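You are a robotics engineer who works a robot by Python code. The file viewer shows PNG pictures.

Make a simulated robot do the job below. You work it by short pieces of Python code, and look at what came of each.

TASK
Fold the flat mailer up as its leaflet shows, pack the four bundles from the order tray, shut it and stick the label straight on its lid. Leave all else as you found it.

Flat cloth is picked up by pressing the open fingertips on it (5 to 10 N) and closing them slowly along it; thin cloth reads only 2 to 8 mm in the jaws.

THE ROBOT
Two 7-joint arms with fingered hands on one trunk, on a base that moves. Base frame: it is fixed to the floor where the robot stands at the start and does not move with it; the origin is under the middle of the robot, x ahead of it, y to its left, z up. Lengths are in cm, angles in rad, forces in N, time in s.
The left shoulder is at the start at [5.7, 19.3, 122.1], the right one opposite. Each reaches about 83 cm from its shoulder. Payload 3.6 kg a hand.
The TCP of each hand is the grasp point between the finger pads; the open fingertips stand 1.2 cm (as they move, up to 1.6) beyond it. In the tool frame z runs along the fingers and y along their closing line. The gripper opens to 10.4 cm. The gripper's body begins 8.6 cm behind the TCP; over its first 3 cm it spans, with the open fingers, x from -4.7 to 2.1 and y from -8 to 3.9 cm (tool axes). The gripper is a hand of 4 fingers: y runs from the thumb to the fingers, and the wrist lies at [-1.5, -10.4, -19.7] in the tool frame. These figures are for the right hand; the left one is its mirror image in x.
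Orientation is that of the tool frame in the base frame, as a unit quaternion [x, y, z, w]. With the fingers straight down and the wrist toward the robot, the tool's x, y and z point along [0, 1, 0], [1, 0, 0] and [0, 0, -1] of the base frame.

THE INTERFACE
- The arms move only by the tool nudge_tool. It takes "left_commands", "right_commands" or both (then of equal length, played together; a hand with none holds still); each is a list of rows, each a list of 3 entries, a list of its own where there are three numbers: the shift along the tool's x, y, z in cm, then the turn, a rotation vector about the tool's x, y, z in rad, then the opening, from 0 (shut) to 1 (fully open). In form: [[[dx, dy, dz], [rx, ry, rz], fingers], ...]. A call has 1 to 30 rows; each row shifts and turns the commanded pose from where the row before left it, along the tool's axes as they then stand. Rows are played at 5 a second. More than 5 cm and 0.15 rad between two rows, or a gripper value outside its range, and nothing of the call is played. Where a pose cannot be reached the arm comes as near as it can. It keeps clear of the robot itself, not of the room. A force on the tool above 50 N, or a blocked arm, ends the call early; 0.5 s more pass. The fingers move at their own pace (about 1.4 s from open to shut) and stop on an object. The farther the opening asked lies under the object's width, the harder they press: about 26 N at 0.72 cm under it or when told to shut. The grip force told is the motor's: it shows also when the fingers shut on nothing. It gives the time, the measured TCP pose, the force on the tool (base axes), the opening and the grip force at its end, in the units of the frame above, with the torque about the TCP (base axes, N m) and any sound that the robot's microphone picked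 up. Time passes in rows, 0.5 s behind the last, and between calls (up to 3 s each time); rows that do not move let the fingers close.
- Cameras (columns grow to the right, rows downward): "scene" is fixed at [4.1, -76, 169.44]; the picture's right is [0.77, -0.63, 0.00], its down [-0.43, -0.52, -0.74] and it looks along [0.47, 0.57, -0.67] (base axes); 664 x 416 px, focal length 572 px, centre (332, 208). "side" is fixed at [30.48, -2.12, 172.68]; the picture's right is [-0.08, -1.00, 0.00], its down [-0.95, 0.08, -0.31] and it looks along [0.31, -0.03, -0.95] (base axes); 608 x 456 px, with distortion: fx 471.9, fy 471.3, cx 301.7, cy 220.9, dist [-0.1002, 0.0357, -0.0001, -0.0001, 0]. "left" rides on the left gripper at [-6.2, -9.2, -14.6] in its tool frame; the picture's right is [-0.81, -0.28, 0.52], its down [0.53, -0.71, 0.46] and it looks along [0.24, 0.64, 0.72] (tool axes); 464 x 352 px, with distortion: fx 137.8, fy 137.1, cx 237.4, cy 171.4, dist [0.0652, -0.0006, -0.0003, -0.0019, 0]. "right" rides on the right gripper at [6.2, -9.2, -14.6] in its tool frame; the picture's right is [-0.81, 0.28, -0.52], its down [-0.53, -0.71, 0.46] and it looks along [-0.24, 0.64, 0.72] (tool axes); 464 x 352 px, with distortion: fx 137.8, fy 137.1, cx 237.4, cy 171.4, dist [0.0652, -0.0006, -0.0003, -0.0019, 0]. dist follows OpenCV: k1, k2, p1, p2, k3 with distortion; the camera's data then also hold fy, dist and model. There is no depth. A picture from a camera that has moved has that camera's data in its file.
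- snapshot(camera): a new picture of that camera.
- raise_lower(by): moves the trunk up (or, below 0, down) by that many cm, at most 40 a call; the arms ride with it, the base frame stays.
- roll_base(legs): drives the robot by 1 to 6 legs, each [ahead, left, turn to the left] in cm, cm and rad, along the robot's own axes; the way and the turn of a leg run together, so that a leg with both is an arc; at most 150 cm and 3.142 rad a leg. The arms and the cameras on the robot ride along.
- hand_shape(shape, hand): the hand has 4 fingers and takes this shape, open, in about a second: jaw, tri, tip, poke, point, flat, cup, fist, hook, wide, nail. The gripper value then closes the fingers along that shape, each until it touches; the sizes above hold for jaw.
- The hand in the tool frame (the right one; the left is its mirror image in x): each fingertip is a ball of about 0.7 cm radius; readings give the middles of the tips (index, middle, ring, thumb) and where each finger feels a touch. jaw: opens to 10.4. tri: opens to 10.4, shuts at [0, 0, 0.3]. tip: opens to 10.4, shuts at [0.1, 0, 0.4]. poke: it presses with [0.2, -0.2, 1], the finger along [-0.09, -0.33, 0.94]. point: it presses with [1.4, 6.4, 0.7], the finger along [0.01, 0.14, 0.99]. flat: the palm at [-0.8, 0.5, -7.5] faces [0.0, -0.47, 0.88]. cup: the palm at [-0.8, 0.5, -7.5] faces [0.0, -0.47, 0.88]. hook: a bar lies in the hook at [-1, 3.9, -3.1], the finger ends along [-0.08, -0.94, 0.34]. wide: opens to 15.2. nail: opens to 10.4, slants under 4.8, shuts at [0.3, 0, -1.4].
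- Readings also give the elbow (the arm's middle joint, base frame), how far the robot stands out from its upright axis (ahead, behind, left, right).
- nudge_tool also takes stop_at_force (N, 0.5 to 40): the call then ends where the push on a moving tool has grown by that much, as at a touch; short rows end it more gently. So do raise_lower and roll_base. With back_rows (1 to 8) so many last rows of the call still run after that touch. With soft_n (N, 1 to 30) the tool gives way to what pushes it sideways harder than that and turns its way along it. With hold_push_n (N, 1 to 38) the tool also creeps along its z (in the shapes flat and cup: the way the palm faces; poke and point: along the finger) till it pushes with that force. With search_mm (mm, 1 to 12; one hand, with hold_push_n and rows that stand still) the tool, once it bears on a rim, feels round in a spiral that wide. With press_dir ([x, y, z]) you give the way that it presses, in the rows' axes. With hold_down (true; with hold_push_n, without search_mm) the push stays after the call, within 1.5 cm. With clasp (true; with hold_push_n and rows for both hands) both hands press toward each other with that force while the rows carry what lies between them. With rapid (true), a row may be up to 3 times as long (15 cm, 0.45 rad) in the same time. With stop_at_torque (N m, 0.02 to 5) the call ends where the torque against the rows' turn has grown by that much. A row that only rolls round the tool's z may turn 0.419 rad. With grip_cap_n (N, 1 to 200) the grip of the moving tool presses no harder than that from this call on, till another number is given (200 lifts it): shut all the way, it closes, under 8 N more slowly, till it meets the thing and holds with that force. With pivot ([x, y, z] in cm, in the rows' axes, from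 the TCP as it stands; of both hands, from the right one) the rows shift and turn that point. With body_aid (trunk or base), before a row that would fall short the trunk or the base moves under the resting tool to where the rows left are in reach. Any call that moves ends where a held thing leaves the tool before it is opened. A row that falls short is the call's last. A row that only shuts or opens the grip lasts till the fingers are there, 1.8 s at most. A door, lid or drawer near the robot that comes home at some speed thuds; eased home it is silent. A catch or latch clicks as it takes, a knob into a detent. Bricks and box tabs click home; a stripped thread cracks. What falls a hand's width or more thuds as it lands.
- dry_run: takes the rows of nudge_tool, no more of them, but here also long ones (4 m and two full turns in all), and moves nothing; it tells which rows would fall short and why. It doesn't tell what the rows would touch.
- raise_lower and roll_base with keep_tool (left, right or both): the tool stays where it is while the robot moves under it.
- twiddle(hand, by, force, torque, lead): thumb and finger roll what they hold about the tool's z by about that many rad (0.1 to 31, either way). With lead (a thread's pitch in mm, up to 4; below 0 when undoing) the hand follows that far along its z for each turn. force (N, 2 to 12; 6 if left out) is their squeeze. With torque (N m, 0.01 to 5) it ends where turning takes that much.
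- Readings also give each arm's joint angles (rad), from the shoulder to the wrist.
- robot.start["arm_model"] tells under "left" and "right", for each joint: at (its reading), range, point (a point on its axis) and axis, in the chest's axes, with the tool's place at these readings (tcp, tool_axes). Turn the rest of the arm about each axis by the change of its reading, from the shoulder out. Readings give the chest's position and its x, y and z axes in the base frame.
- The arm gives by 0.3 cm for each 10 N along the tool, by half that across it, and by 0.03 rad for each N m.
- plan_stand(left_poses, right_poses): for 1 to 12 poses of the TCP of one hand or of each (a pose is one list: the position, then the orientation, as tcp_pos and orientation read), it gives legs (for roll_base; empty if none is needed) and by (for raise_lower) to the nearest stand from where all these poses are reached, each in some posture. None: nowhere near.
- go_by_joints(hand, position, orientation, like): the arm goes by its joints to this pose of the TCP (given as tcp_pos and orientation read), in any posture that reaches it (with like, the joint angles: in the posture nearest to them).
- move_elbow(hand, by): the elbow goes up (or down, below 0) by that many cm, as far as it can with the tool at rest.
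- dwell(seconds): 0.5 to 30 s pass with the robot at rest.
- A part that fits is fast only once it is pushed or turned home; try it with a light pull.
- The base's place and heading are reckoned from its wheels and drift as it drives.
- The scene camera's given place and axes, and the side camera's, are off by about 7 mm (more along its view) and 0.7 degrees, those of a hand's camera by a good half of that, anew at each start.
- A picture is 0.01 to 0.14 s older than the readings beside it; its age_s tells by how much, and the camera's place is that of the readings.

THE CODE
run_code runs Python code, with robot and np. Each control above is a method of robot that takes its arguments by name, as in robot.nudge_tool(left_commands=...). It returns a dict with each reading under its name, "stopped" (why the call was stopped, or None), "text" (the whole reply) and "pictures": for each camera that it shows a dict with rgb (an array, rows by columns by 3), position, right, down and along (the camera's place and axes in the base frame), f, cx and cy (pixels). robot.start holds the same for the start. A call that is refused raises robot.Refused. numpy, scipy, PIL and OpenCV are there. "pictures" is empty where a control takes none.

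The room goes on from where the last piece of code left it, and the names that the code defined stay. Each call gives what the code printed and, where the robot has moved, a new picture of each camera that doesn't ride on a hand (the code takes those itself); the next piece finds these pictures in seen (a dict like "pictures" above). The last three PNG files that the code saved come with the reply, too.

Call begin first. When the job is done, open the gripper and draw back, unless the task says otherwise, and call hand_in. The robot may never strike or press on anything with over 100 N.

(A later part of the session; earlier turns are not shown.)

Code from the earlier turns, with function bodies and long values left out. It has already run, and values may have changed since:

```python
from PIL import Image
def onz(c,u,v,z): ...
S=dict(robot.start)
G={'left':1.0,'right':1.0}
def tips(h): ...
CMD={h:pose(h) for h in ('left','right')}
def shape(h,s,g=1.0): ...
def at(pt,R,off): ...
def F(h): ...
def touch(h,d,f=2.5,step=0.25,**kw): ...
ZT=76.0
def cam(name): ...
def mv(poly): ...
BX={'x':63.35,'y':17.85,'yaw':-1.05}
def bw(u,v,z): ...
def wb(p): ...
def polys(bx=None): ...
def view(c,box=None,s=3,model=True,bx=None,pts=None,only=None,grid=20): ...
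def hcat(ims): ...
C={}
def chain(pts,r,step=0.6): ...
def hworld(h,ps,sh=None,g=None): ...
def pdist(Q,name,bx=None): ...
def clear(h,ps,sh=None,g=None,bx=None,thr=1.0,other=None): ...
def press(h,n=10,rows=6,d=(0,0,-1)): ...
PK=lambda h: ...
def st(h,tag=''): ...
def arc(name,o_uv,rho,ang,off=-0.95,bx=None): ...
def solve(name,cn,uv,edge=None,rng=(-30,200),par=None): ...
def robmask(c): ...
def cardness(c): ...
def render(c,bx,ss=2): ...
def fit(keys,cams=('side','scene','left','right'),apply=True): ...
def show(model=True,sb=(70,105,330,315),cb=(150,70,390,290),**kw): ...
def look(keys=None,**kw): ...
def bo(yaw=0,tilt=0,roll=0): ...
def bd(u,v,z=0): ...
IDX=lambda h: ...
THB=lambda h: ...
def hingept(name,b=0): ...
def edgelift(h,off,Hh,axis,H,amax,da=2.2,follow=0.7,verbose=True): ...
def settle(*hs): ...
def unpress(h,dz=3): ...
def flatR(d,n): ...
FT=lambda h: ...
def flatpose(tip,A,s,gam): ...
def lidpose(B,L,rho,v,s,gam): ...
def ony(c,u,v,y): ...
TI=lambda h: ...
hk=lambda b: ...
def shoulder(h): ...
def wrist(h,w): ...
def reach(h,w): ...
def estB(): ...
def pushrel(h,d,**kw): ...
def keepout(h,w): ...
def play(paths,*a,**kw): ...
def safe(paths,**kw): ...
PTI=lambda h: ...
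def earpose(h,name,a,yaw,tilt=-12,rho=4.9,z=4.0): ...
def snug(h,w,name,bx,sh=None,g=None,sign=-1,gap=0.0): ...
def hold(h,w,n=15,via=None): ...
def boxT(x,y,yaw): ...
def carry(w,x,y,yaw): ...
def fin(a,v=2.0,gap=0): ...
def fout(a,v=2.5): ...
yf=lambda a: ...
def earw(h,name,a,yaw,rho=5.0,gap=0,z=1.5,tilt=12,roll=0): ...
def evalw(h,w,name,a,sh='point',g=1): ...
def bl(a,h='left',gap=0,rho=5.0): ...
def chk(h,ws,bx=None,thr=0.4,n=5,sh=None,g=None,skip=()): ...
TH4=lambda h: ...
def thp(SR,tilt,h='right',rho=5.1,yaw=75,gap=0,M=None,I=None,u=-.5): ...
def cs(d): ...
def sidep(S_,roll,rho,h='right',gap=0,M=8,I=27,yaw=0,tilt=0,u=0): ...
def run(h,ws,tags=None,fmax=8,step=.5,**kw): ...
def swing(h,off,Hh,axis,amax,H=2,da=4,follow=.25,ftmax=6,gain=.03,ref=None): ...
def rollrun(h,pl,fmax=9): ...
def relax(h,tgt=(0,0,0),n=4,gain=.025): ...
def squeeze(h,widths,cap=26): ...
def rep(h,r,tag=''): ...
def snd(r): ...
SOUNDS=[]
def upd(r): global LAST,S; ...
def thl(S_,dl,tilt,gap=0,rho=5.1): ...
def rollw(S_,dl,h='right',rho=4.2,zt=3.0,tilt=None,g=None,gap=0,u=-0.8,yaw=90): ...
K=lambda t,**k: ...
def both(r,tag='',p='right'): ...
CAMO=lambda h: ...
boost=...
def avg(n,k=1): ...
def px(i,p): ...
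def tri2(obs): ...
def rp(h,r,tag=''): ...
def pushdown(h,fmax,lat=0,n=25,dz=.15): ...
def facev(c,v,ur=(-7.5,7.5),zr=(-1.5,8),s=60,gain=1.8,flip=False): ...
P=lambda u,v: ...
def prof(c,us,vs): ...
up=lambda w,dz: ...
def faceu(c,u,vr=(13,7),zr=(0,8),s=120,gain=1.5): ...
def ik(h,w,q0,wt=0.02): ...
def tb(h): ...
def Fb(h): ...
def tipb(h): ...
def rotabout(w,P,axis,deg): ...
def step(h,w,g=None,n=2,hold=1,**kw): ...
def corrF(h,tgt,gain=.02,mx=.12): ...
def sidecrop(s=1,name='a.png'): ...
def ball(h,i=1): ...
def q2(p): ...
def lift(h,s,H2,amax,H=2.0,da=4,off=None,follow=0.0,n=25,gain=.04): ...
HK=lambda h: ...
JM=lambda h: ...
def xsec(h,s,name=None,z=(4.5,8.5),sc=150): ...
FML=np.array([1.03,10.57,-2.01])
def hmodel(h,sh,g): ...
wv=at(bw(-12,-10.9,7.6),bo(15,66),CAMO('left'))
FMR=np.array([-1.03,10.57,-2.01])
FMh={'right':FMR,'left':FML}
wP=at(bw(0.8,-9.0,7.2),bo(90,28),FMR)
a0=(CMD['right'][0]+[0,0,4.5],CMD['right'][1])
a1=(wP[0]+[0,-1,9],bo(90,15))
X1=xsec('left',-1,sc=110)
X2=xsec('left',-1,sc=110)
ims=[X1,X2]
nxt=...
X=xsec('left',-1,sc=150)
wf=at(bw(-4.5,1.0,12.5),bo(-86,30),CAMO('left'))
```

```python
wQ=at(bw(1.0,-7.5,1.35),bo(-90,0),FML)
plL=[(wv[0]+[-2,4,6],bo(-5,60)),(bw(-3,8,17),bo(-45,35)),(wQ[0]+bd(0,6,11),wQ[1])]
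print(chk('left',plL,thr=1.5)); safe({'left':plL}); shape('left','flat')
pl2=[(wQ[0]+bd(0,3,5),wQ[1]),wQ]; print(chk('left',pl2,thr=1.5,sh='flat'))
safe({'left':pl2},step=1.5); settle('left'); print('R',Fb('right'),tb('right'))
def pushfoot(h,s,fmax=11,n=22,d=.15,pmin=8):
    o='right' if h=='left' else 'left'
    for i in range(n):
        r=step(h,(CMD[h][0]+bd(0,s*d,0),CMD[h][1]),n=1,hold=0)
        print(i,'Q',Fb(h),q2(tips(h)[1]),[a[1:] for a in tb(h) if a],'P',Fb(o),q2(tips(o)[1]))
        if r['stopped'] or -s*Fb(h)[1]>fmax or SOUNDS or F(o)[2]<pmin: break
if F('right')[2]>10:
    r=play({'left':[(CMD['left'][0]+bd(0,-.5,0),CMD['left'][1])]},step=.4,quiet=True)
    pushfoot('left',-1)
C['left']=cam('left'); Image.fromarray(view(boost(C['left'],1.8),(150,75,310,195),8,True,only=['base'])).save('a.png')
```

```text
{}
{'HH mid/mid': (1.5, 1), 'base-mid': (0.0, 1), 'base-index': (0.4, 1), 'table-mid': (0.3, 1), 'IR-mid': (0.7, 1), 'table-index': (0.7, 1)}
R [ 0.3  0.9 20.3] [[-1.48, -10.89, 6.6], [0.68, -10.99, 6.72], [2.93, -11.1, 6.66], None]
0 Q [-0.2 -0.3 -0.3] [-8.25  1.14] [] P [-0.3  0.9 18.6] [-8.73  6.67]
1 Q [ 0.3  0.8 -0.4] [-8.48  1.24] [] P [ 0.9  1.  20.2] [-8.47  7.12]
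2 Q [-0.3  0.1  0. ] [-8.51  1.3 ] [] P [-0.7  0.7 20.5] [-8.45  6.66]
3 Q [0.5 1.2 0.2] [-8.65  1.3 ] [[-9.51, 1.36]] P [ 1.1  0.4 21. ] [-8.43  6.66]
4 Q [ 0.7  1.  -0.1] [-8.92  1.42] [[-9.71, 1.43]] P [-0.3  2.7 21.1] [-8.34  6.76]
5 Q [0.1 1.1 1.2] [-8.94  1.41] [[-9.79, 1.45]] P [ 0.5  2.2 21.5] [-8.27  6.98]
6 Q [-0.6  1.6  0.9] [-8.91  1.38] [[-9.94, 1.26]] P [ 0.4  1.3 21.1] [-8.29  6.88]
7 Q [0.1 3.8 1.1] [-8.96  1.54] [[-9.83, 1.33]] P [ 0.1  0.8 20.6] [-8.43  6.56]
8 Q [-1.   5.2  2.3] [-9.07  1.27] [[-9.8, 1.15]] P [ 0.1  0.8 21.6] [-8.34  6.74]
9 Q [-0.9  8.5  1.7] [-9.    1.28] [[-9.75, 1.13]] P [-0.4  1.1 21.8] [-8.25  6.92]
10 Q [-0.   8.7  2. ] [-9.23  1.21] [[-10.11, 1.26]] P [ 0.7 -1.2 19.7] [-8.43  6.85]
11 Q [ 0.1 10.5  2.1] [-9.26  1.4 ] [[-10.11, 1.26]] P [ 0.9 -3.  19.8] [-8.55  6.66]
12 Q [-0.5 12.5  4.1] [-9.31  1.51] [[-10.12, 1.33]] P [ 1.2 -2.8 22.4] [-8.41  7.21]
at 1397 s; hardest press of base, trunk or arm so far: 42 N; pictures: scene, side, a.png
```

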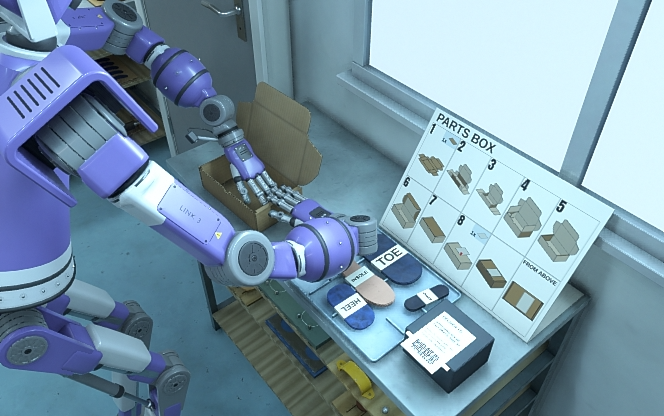

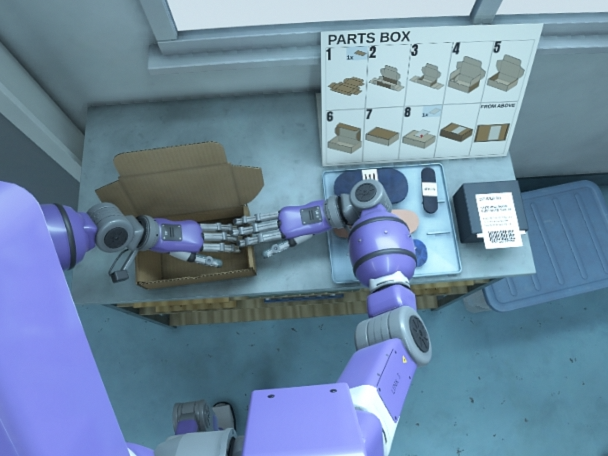

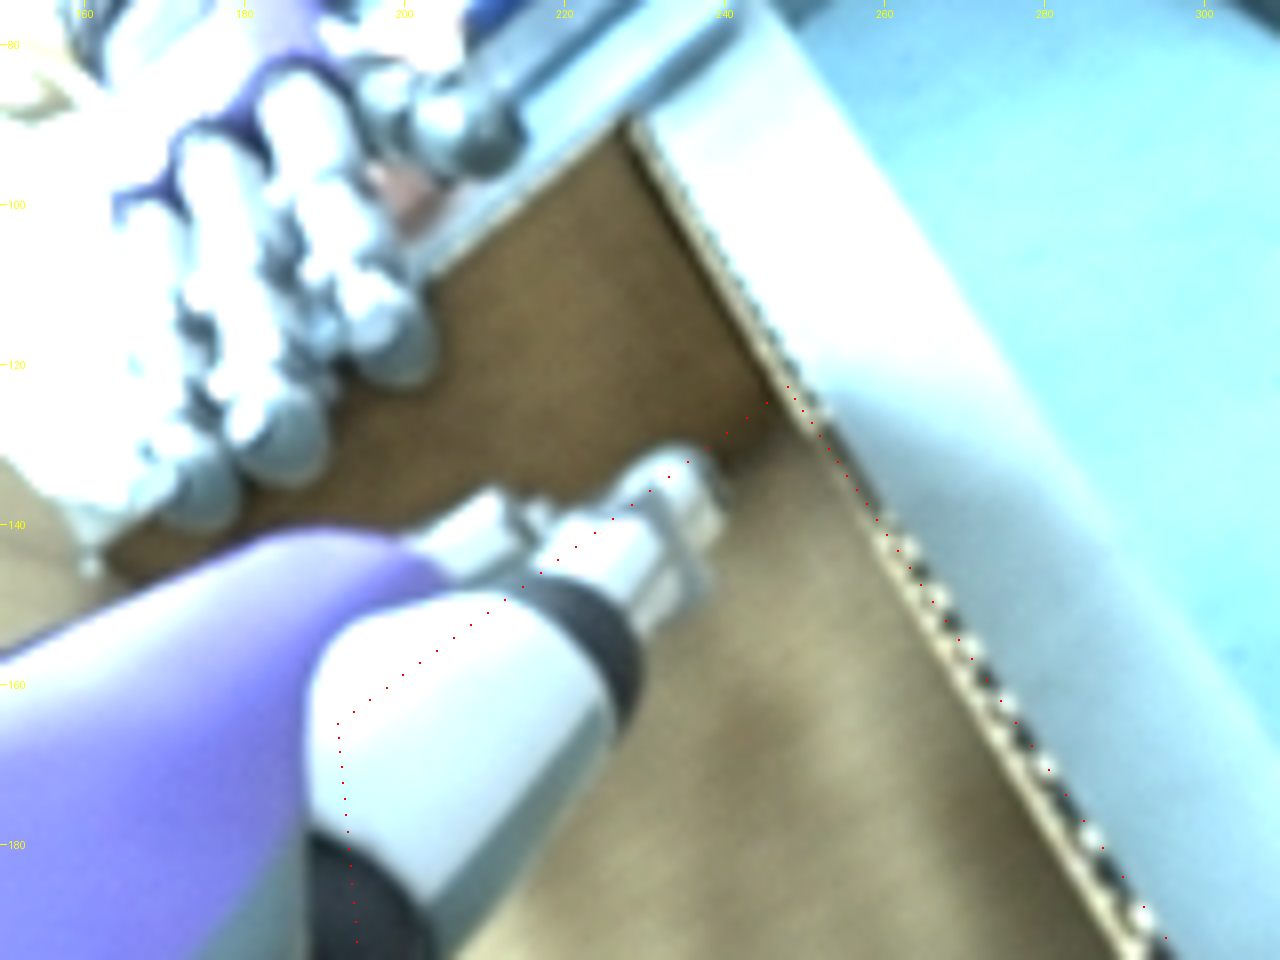

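```python
def still(h='right',n=5):
    return upd(robot.nudge_tool(**{h+'_commands':[[[0,0,0],[0,0,0],G[h]]]*n}))
def cq(h): return np.round(wb(CMD[h][0]+CMD[h][1].apply(FMh[h]))[1:],2)
def log(tag=''): print(tag,'Q cmd',cq('left'),Fb('left'),[a[1:] for a in tb('left') if a],'| P cmd',cq('right'),Fb('right'),[a[1:] for a in tb('right') if a])
def mv(h,dv,dz,du=0,n=2): return step(h,(CMD[h][0]+bd(du,dv,dz),CMD[h][1]),n=n,hold=4)
still('left'); log('start')
for i in range(5):
    f=Fb('left')
    if abs(f[1]-2.5)<.6: break
    mv('left',np.clip((f[1]-2.5)*.06,-.4,.4),np.clip(f[2]*.04,-.1,.1)); log('Q')
for i in range(6):
    f=Fb('right')
    if f[2]<8.5: break
    mv('right',np.clip((f[1]+.3)*.04,-.1,.1),.25); log('P up')
    f=Fb('left')
    if f[1]<2: mv('left',-.15,0); log('  Q')
for i in range(6):
    f=Fb('left')
    if f[1]>2.8: break
    mv('left',-.12,0); log('  Q')
```

```text
start Q cmd [-9.95  1.35] [-0.8 11.   0.6] [[-10.47, 1.28]] | P cmd [-8.3   5.46] [ 0.8 -5.3 18.5] [[-11.27, 6.77], [-11.24, 6.79], [-11.4, 6.78]]
Q Q cmd [-9.55  1.37] [ 0.1  5.1 -1.1] [[-10.47, 1.45]] | P cmd [-8.3   5.46] [-0.3 -3.7 19.4] [[-11.16, 6.74], [-11.34, 6.84], [-11.37, 6.79]]
Q Q cmd [-9.39  1.33] [-0.1  0.2  1. ] [[-10.34, 1.45]] | P cmd [-8.3   5.46] [ 0.3 -3.6 19.8] [[-11.23, 6.73], [-11.34, 6.7], [-11.34, 6.73]]
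Q Q cmd [-9.53  1.37] [ 0.1  0.2 -0.1] [] | P cmd [-8.3   5.46] [-0.5 -3.2 21.3] [[-11.17, 6.78], [-11.25, 6.79], [-11.34, 6.74]]
Q Q cmd [-9.67  1.37] [-0.2 -0.1 -0.3] [] | P cmd [-8.3   5.46] [ 0.3 -2.9 19.6] [[-11.28, 6.89], [-11.47, 6.72]]
Q Q cmd [-9.83  1.35] [ 0.5  2.3 -1.4] [[-10.16, 1.06]] | P cmd [-8.3   5.46] [ 0.9 -3.7 19.6] [[-11.27, 6.78], [-11.44, 6.8]]
P up Q cmd [-9.83  1.35] [0.7 6.  0.2] [[-10.46, 1.09]] | P cmd [-8.4   5.71] [-1.4 -1.4 17. ] [[-11.45, 6.75], [-11.46, 6.71]]
P up Q cmd [-9.83  1.35] [-0.2  7.4 -1.9] [[-10.44, 1.28]] | P cmd [-8.45  5.96] [ 0.3 -2.5 14. ] [[-11.42, 6.78], [-11.49, 6.84]]
P up Q cmd [-9.83  1.35] [-1.1  6.3 -0.1] [[-10.58, 1.41]] | P cmd [-8.54  6.21] [-0.4 -3.7 10.7] [[-11.49, 6.82], [-11.67, 6.83]]
P up Q cmd [-9.83  1.35] [-0.1  4.7  2. ] [[-10.56, 1.53]] | P cmd [-8.64  6.46] [ 1.7 -2.8  7.6] [[-11.28, 6.76], [-11.64, 6.79]]
at 1414 s; hardest press of base, trunk or arm so far: 42 N; pictures: scene, side
```

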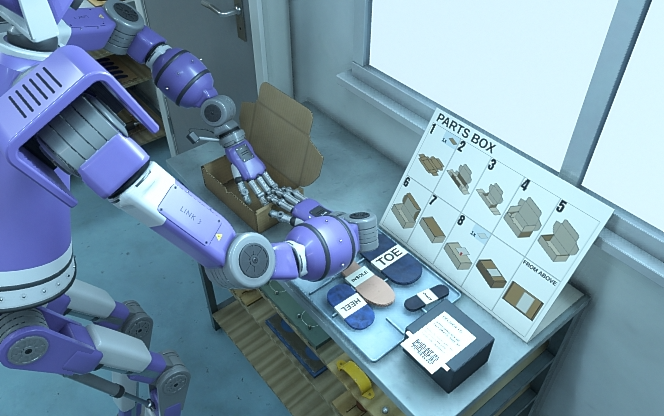

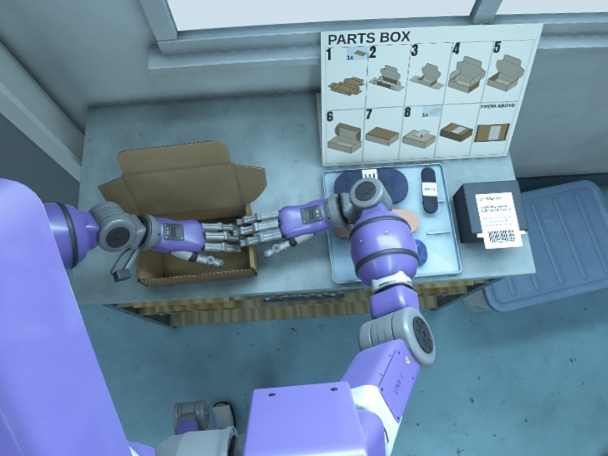

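```python
mv('left',.6,0); 
for i in range(4):
    f=Fb('right'); mv('right',np.clip((f[1]+.5)*.05,-.15,.15),np.clip((f[2]-20)*.07,-.35,.2))
log()
safe({'left':[(CMD['left'][0]+bd(0,3,3),CMD['left'][1]),(wQ[0]+bd(0,6,11),wQ[1])]},step=1.5)
shape('left','jaw'); r=step('left',CMD['left'],g=.15,n=1,hold=4,grip_cap_n=14)
BX['y']-=.6
# camera low over the box, looking at the right wall's foot; the fingers stay above the right hand
best=[]
for yaw in (-60,-75,-90):
  for tilt in (45,55,65):
    for z in (8,9,10,11):
      for v in (-3,0,3):
        wf=at(bw(-5,v,z),bo(yaw,tilt),CAMO('left')); cl=clear('left',wf,'jaw',.15,thr=.8,other=True); hh=[x for k,x in cl.items() if str(k).startswith('HH')][0]
        if len(cl)==1 and hh>1.5: best.append((round(np.hypot(v+10.5,z-.3),1),yaw,tilt,z,v,hh,reach('left',wf)))
best.sort(); print(best[:12])
```

```text
Q cmd [-9.23  1.35] [0.5 0.2 0.3] [] | P cmd [-8.54  5.45] [-0.2 -0.1 20.1] [[-11.23, 6.78], [-11.57, 6.74]]
[(np.float64(13.1), -75, 65, 11, -3, 3.1, 52.8)]
at 1431 s; hardest press of base, trunk or arm so far: 42 N; pictures: scene, side
```

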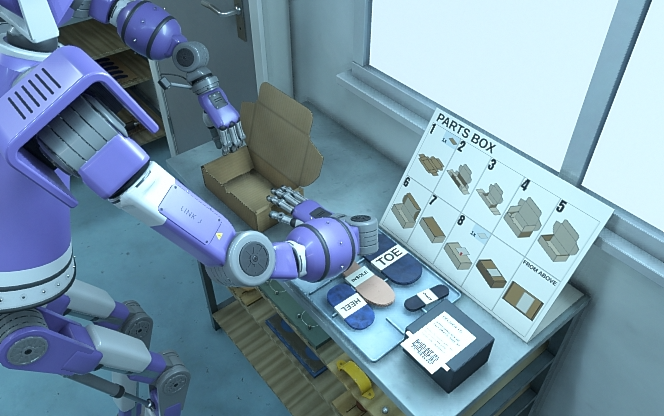

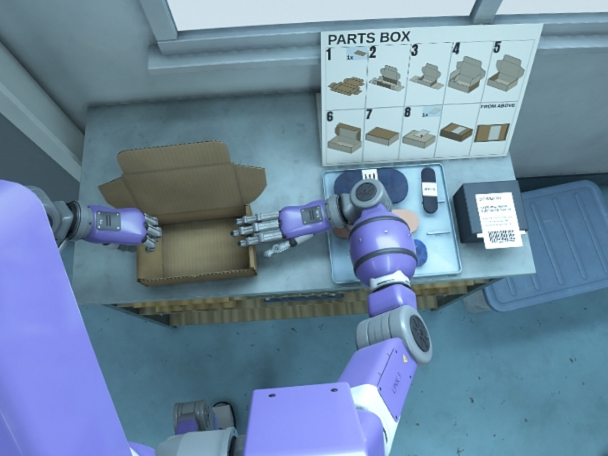

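```python
look(); fit(['x','y','yaw'],cams=('side','scene'))
wf=at(bw(-11,-9.3,11.5),bo(12,45),CAMO('left')); print(np.round(wb(wf[0]),1),{str(k):v for k,v in clear('left',wf,'jaw',.15,thr=1.5,other=True).items()})
plL=[(bw(-3,8,17),bo(-45,35)),(wf[0]+[-2,3,4],bo(-5,45)),wf]
print(chk('left',plL,thr=1.5)); safe({'left':plL}); settle('left')
c=C['left']=cam('left'); print(Fb('right'))
Image.fromarray(hcat([view(boost(c,1.6),None,2,False),faceu(c,6.3,(-7,-13),(-1,8),100,2.2)])).save('a.png')
Image.fromarray(hcat([view(boost(c,2),(290,180,420,330),6,False),view(boost(C['side'],1.6),(220,200,280,290),10,False)])).save('b.png')
```

```text
fit {'x': 57.48, 'y': 17.27, 'yaw': 1.33} +- [0.05 0.07 0.3 ]
[4.2 0.3 7.7] {'B-index': 1.4, 'Lid-mid': 1.0, 'Lid-index': 0.7, 'HH thumb/mid': 6.0}
{'Lid-index': (0.7, 2), 'B-index': (1.4, 2), 'Lid-mid': (1.0, 2)}
[-0.3 -0.8 20.2]
at 1435 s; hardest press of base, trunk or arm so far: 42 N; pictures: scene, side, a.png, b.png
```

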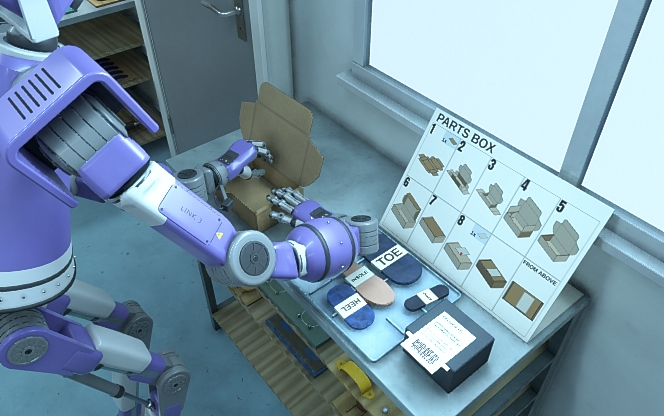

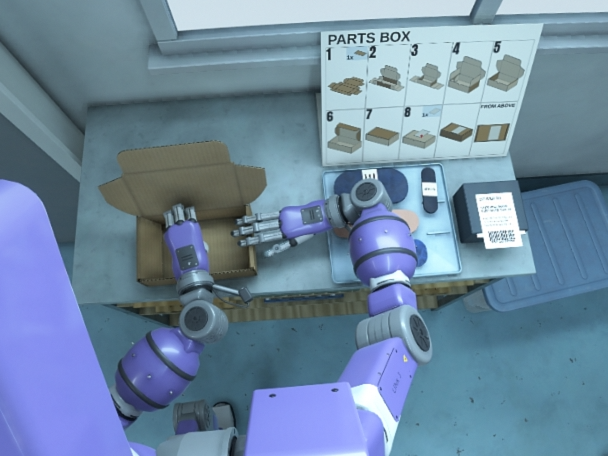

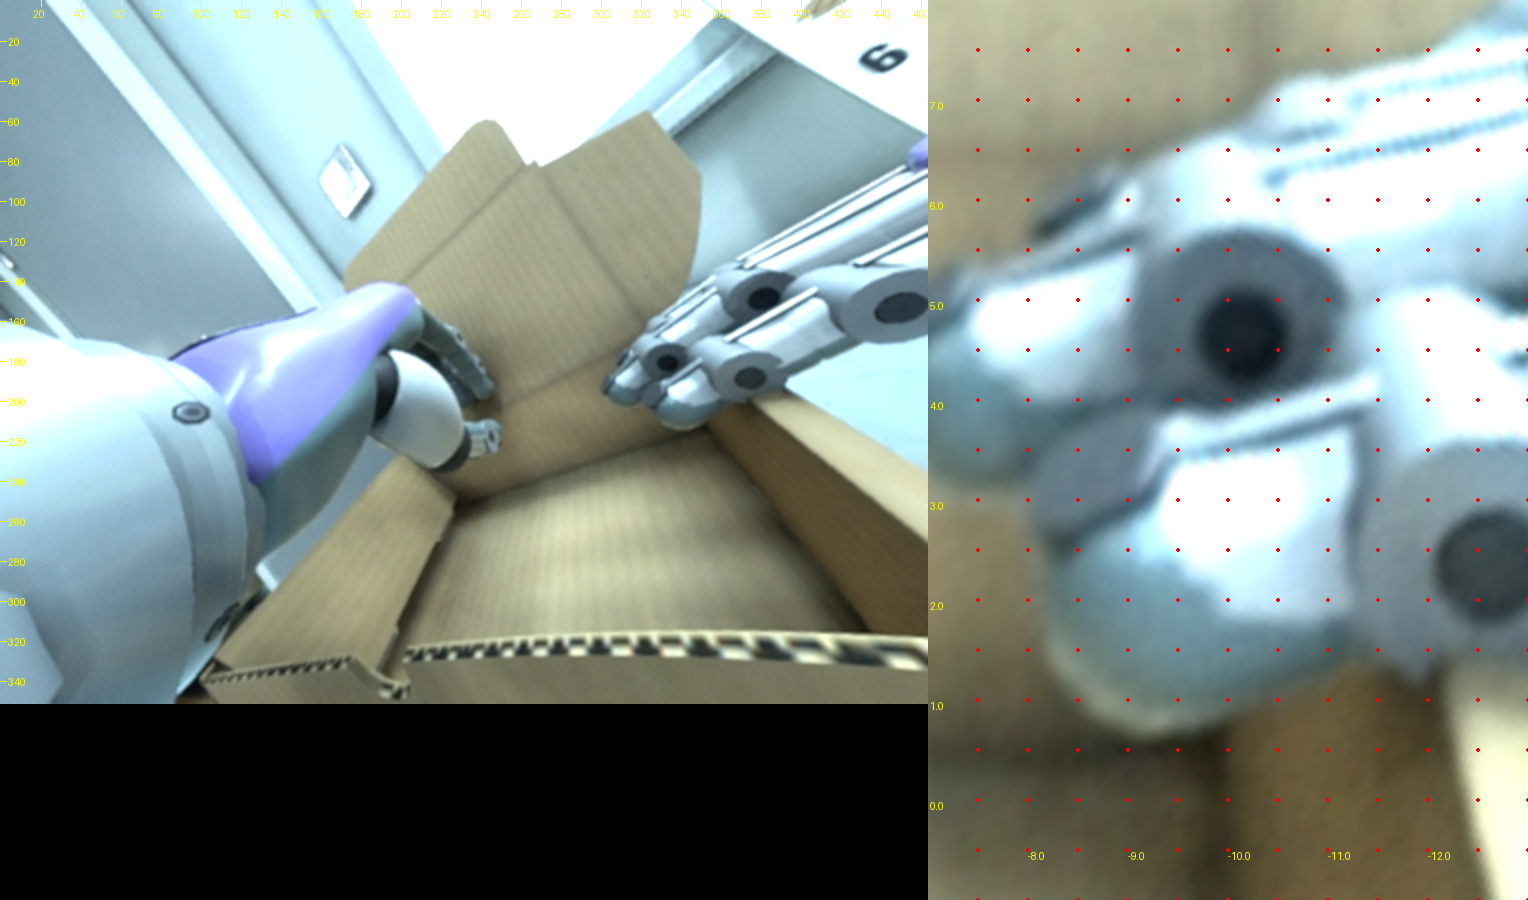

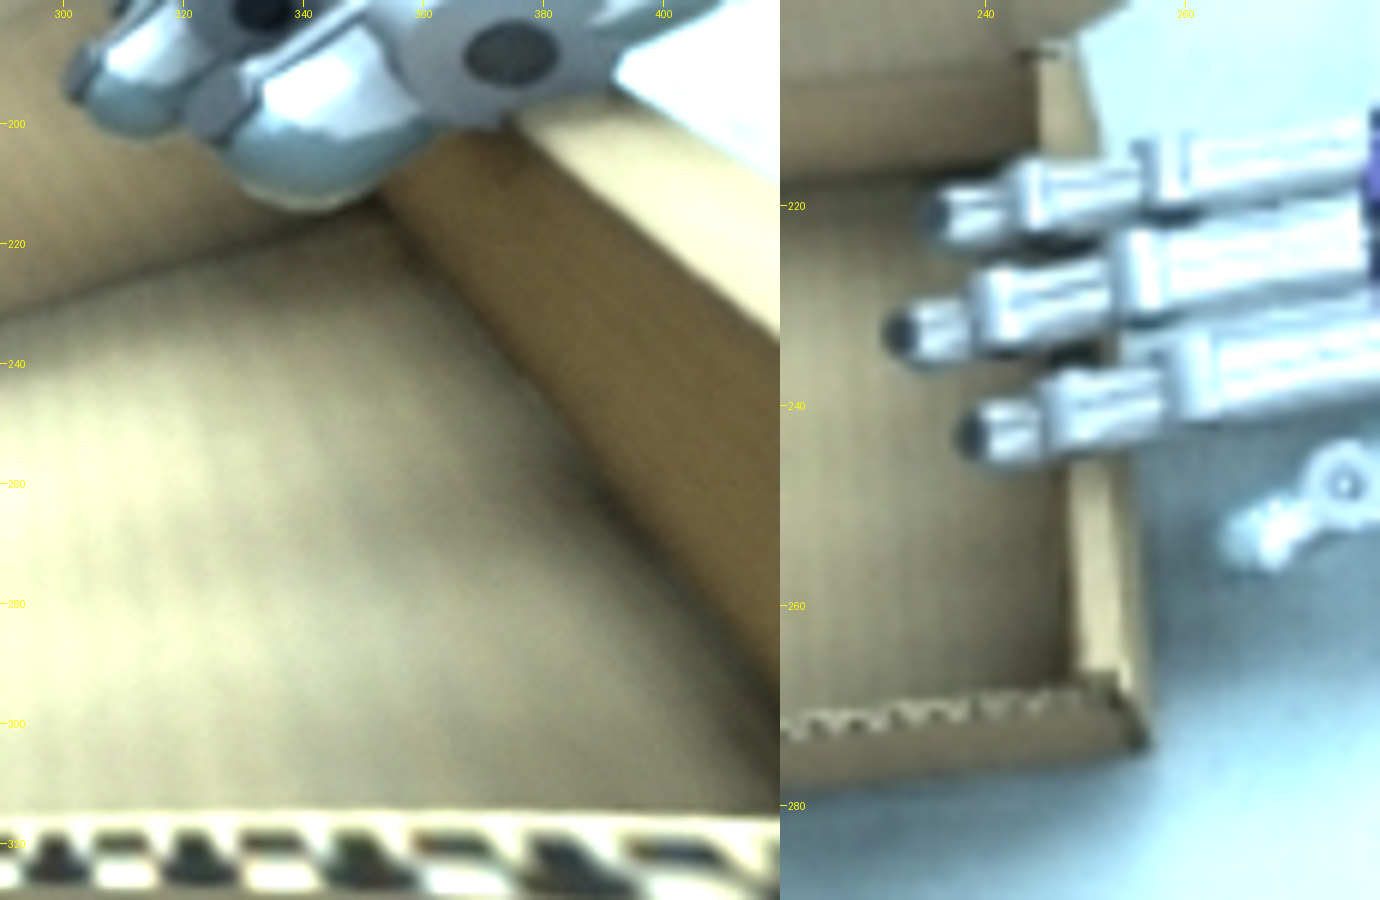

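```python
e1=onz(c,352,214,ZT+.45); e2=onz(c,420,296,ZT+.45); t1=onz(c,374,198,ZT+6.7); t2=onz(c,420,236,ZT+6.7)
print([np.round(wb(p),2) for p in (e1,e2,t1,t2)])
wQ=at(bw(1.0,-7.5,1.35),bo(-90,0),FML)
plL=[(wf[0]+[-3,3,4],bo(-5,45)),(bw(-3,8,17),bo(-45,35)),(wQ[0]+bd(0,6,11),wQ[1])]
print(chk('left',plL,thr=1.5)); safe({'left':plL}); shape('left','flat')
safe({'left':[(wQ[0]+bd(0,3,5),wQ[1]),wQ,(wQ[0]+bd(0,-1,0),wQ[1])]},step=1.5); settle('left'); log()
for i in range(16):
    mv('left',-.12,0,n=1); log(i)
    if Fb('left')[1]>5.5 or SOUNDS or F('right')[2]<10: break
```

```text
[array([ 6.32, -9.8 ,  0.45]), array([-1.62, -9.96,  0.45]), array([ -2.02, -10.86,   6.7 ]), array([ -4.71, -10.82,   6.7 ])]
{'Lid-index': (1.5, 0)}
 Q cmd [-8.5   1.35] [ 0.1  0.7 -0.3] [] | P cmd [-7.87  5.45] [-0.5 -0.5 19.7] [[-10.82, 6.82], [-10.87, 6.78]]
0 Q cmd [-8.62  1.35] [-0.1  0.3  0.6] [] | P cmd [-7.87  5.45] [-1.   0.  20.1] [[-10.8, 6.78], [-10.76, 6.87]]
1 Q cmd [-8.74  1.35] [ 0.6 -0.1 -0.4] [] | P cmd [-7.87  5.45] [-0.9  0.5 20.7] [[-10.73, 6.88], [-10.79, 6.8]]
2 Q cmd [-8.86  1.35] [ 0.1 -0.1 -0.3] [] | P cmd [-7.87  5.45] [-0.4  0.9 19.8] [[-10.8, 6.91], [-10.8, 6.77]]
3 Q cmd [-8.98  1.35] [ 0.2 -0.   0.2] [] | P cmd [-7.87  5.45] [-1.8 -0.2 21.2] [[-10.77, 6.8], [-10.83, 6.88]]
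4 Q cmd [-9.1   1.35] [-0.3  0.9 -0.7] [[-9.83, 1.18]] | P cmd [-7.87  5.45] [-0.8 -0.5 20.1] [[-10.76, 6.88], [-10.71, 6.85]]
5 Q cmd [-9.22  1.35] [0.2 3.7 0.3] [[-9.8, 1.18]] | P cmd [-7.87  5.45] [-0.3 -0.6 21.4] [[-10.78, 6.82], [-10.89, 6.85]]
6 Q cmd [-9.34  1.35] [0.2 4.7 0.1] [[-9.93, 1.11]] | P cmd [-7.87  5.45] [-0.3 -0.3 20.2] [[-10.85, 6.79], [-10.8, 6.77]]
7 Q cmd [-9.46  1.35] [0.5 7.3 0.6] [[-9.83, 1.23]] | P cmd [-7.87  5.45] [-0.6 -0.8 20.7] [[-10.84, 6.82], [-10.81, 6.82]]
at 1454 s; hardest press of base, trunk or arm so far: 42 N; pictures: scene, side
```

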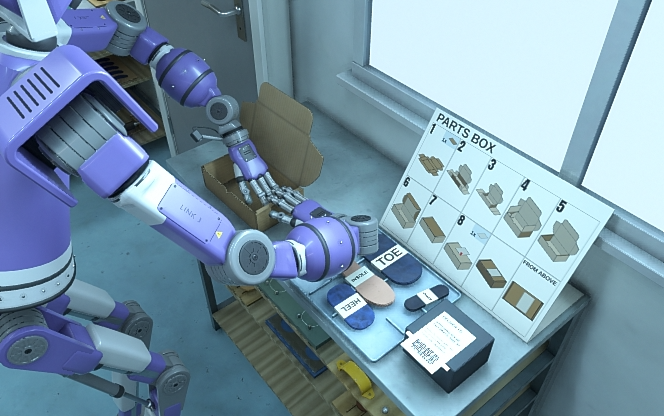

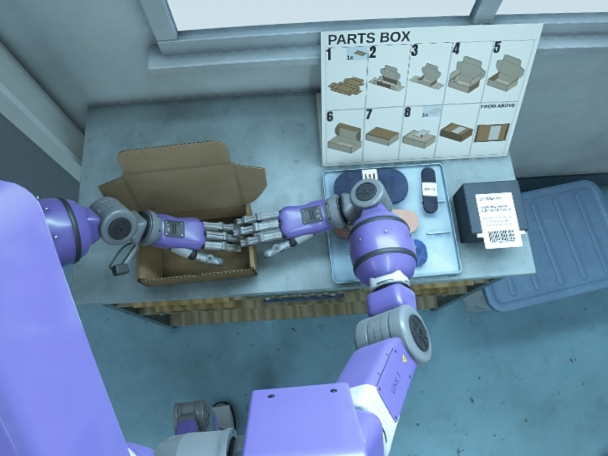

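```python
mv('left',.8,0)
safe({'left':[(CMD['left'][0]+bd(0,3,3),CMD['left'][1]),(wQ[0]+bd(0,6,11),wQ[1])]},step=1.5)
for i in range(4): mv('right',0,.45,n=1)
print(Fb('right'))
VR=at(bw(-13,-13,7.4),bo(-5,60),CAMO('right'))
plR=[(CMD['right'][0]+bd(0,-3,7),CMD['right'][1])]
safe({'right':plR}); shape('right','jaw'); shape('left','jaw')
r=step('right',CMD['right'],g=.15,n=1,hold=1,grip_cap_n=14); r=step('left',CMD['left'],g=.5,n=1,hold=3)
plR=[(bw(-2,-20,14),bo(45,35)),up(VR,4),VR]
print(chk('right',plR,thr=1.5)); safe({'right':plR})
look(); fit(['x','y','yaw'],cams=('side','scene'))
wG=(bw(-0.8,-10.45,2.0),bo(-90,0)); print({str(k):v for k,v in clear('left',wG,'jaw',.5,thr=1.0,other=True).items()},reach('left',wG))
show()
```

```text
[-0.6  0.3 -1.2]
{}
fit {'x': 57.51, 'y': 17.26, 'yaw': 1.24} +- [0.05 0.06 0.31]
{'base-thumb': 0.7, 'table-mid': 0.9, 'table-index': 0.9, 'HH index/thumb': 2.5} 49.2
at 1476 s; hardest press of base, trunk or arm so far: 42 N; pictures: scene, side, a.png, b.png
```

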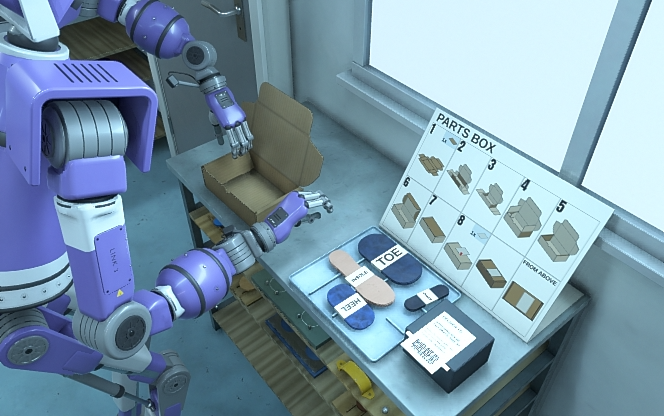

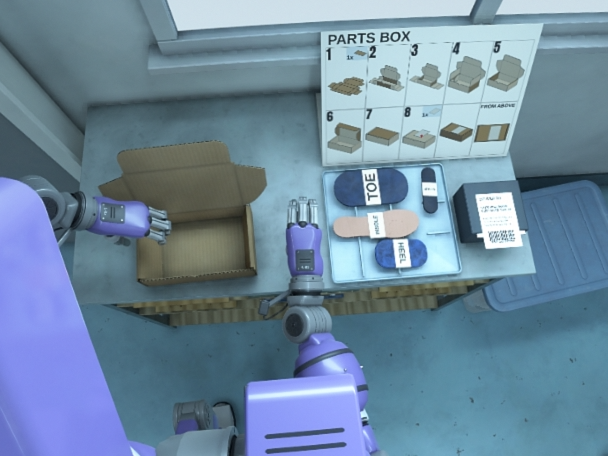

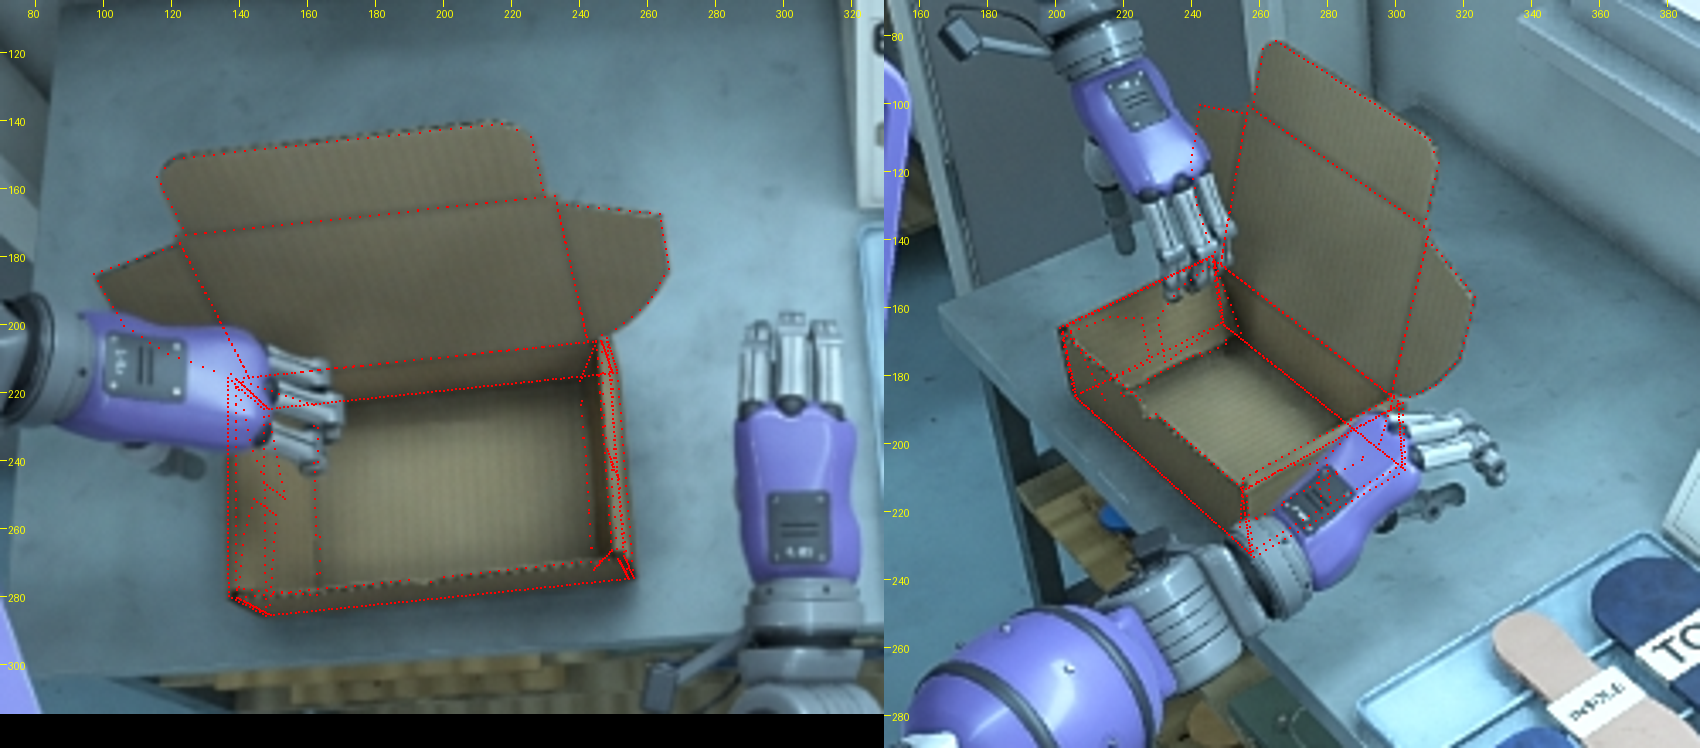

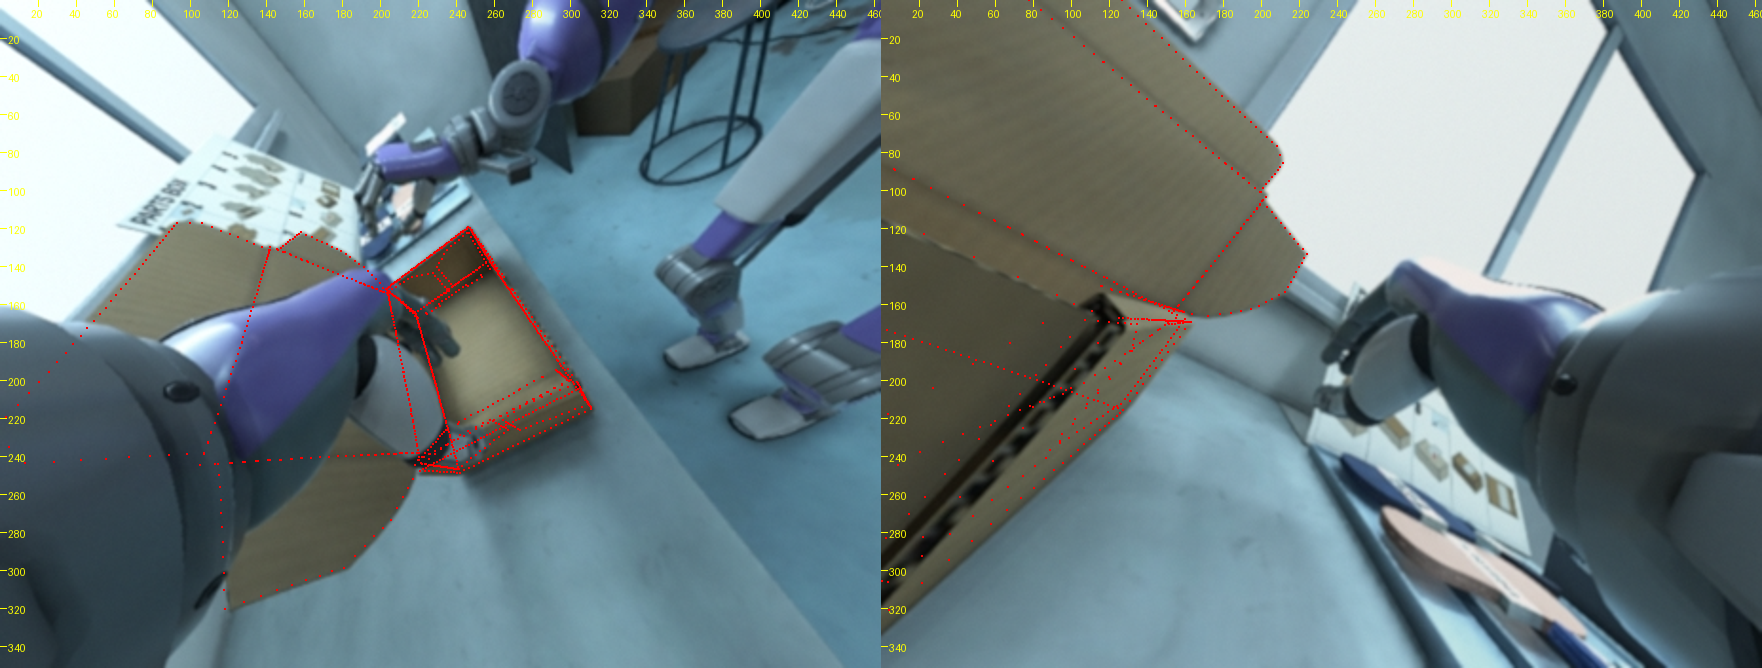

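```python
wG=(bw(-0.8,-10.7,1.85),bo(-90,0))
VR=at(bw(-13,-11.6,7.4),bo(-14,60),CAMO('right')); print(clear('right',VR,'jaw',.15,other=[wG,'jaw',.4]))
safe({'right':[VR]}); safe({'left':[up(wG,9)]},grip=.4); safe({'left':[wG]},step=1); settle('left','right')
print(Fb('left'),tb('left'))
r=step('left',CMD['left'],g=.22,n=1,hold=3)
ims=[xsec('right',-1,sc=100)]
for cap in (2,4,7,12,26):
    r=step('left',CMD['left'],g=0,n=1,hold=8,grip_cap_n=cap); print(cap,Fb('left'),[a[1:] if a else None for a in tb('left')],round(S['left_gripper_width'],2),S['left_grasp_force'])
    if cap>2: ims.append(xsec('right',-1,sc=100))
Image.fromarray(hcat(ims)).save('a.png')
```

```text
{'HH thumb/index': 3.1}
[-0.3 -0.1  0.1] []
2 [ 0.5 -0.8  0.3] [[-10.92, 1.37], None, [-10.94, 1.7], [-9.96, 1.55]] 0.76 1.6
4 [ 0.9 -0.3  1.2] [[-10.97, 1.41], None, [-11.03, 1.69], [-10.15, 1.58]] 0.53 3.9
7 [0.2 0.4 0.3] [[-11.0, 1.48], [-10.99, 1.49], [-10.95, 1.77], [-10.09, 1.54]] 0.45 7.0
12 [ 0.7 -0.3  0.7] [[-11.02, 1.38], [-11.06, 1.53], [-10.96, 1.82], [-10.1, 1.49]] 0.34 11.4
26 [-0.4  0.5 -0.3] [[-11.06, 1.4], [-10.97, 1.49], [-10.86, 1.88], [-10.22, 1.57]] 0.11 26.1
at 1494 s; hardest press of base, trunk or arm so far: 42 N; pictures: scene, side, a.png
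```

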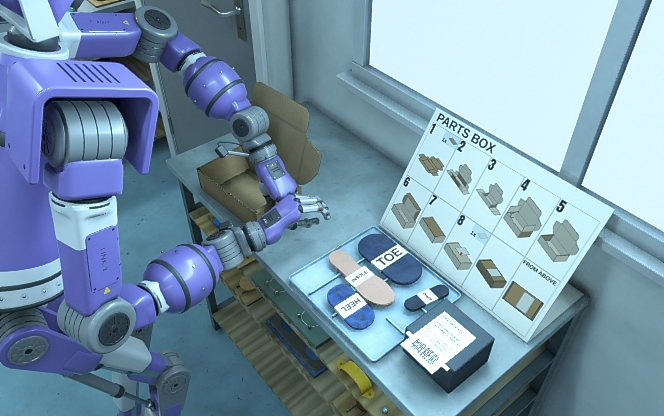

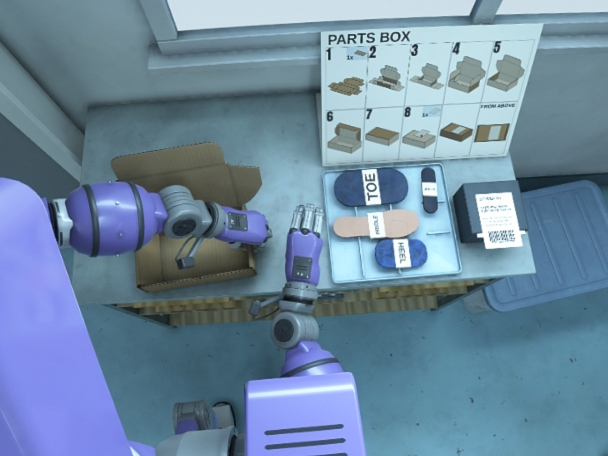

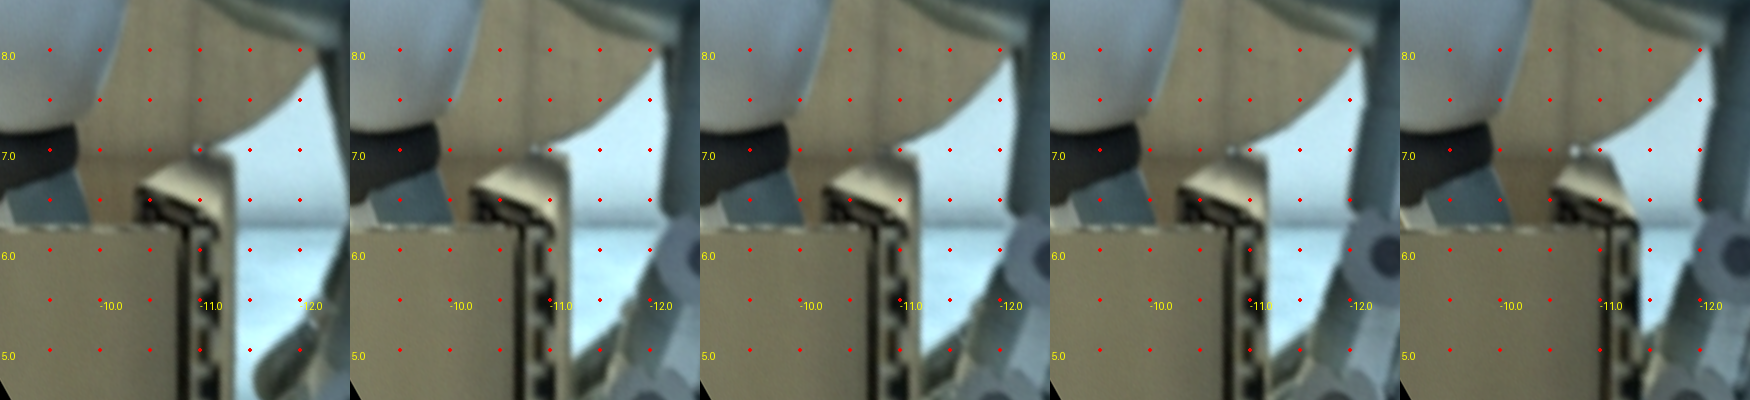

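```python
r=step('left',CMD['left'],g=0,n=1,hold=3,grip_cap_n=12)
wL0=CMD['left']; PV=bw(0,11.8,0)
VU=at(bw(-12.5,-11.5,2.2),bo(-22,68),CAMO('right'))
wT=rotabout(wL0,PV,bd(1,0),-17); print(np.round(wb(wT[0]),1),np.round(wb(VU[0]),1))
bx=dict(BX); print({str(k):v for k,v in clear('right',VU,'jaw',.15,thr=1.5,other=[wT,'jaw',0.05]).items()},np.round(wrist('right',VU),1))
print(play({'right':[VU]},dry=True)); print(play({'left':[wT]},dry=True))
```

```text
[-0.8 -9.2  8.3] [  0.9 -23.6   5.3]
{'HH index/index': 7.9} [37.7  0.1 79. ]
every row is in reach
right fingertips at the last pose, as now bent (base frame): [[60.1, -6.2, 82.4], [59.5, -7.8, 82.4], [58.6, -9.2, 82.6], [58.8, -6.3, 79.6]]
every row is in reach
left fingertips at the last pose, as now bent (base frame): [[56.1, 7.2, 84.1], [58.0, 7.3, 84.2], [59.7, 7.5, 84.5], [56.8, 9.1, 83.7]]
at 1495 s; hardest press of base, trunk or arm so far: 42 N; pictures: scene, side
```

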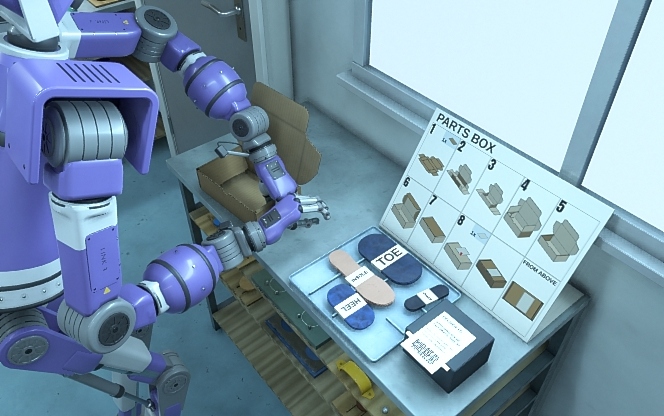

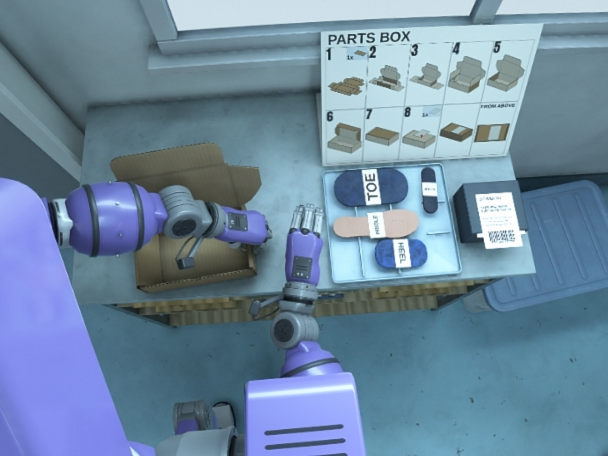

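```python
VU=at(bw(-12.5,-11.0,2.2),bo(-12,68),CAMO('right'))
ws=[rotabout(wL0,PV,bd(1,0),-a) for a in np.arange(2,17.1,1.5)]
r=play({'left':ws},step=.7,quiet=True); print(r['stopped'],Fb('left'))
print(chk('right',[VU],thr=1.5,skip=('S','M','I','F','B','base')))
safe({'right':[VU]},step=1.5); settle('right')
c=C['right']=cam('right')
Image.fromarray(hcat([view(boost(c,1.8),None,2,False),view(boost(c,3),(90,130,230,250),7,False)])).save('a.png')
```

```text
None [ 0.   1.3 -0.2]
{}
at 1499 s; hardest press of base, trunk or arm so far: 42 N; pictures: scene, side, a.png
```

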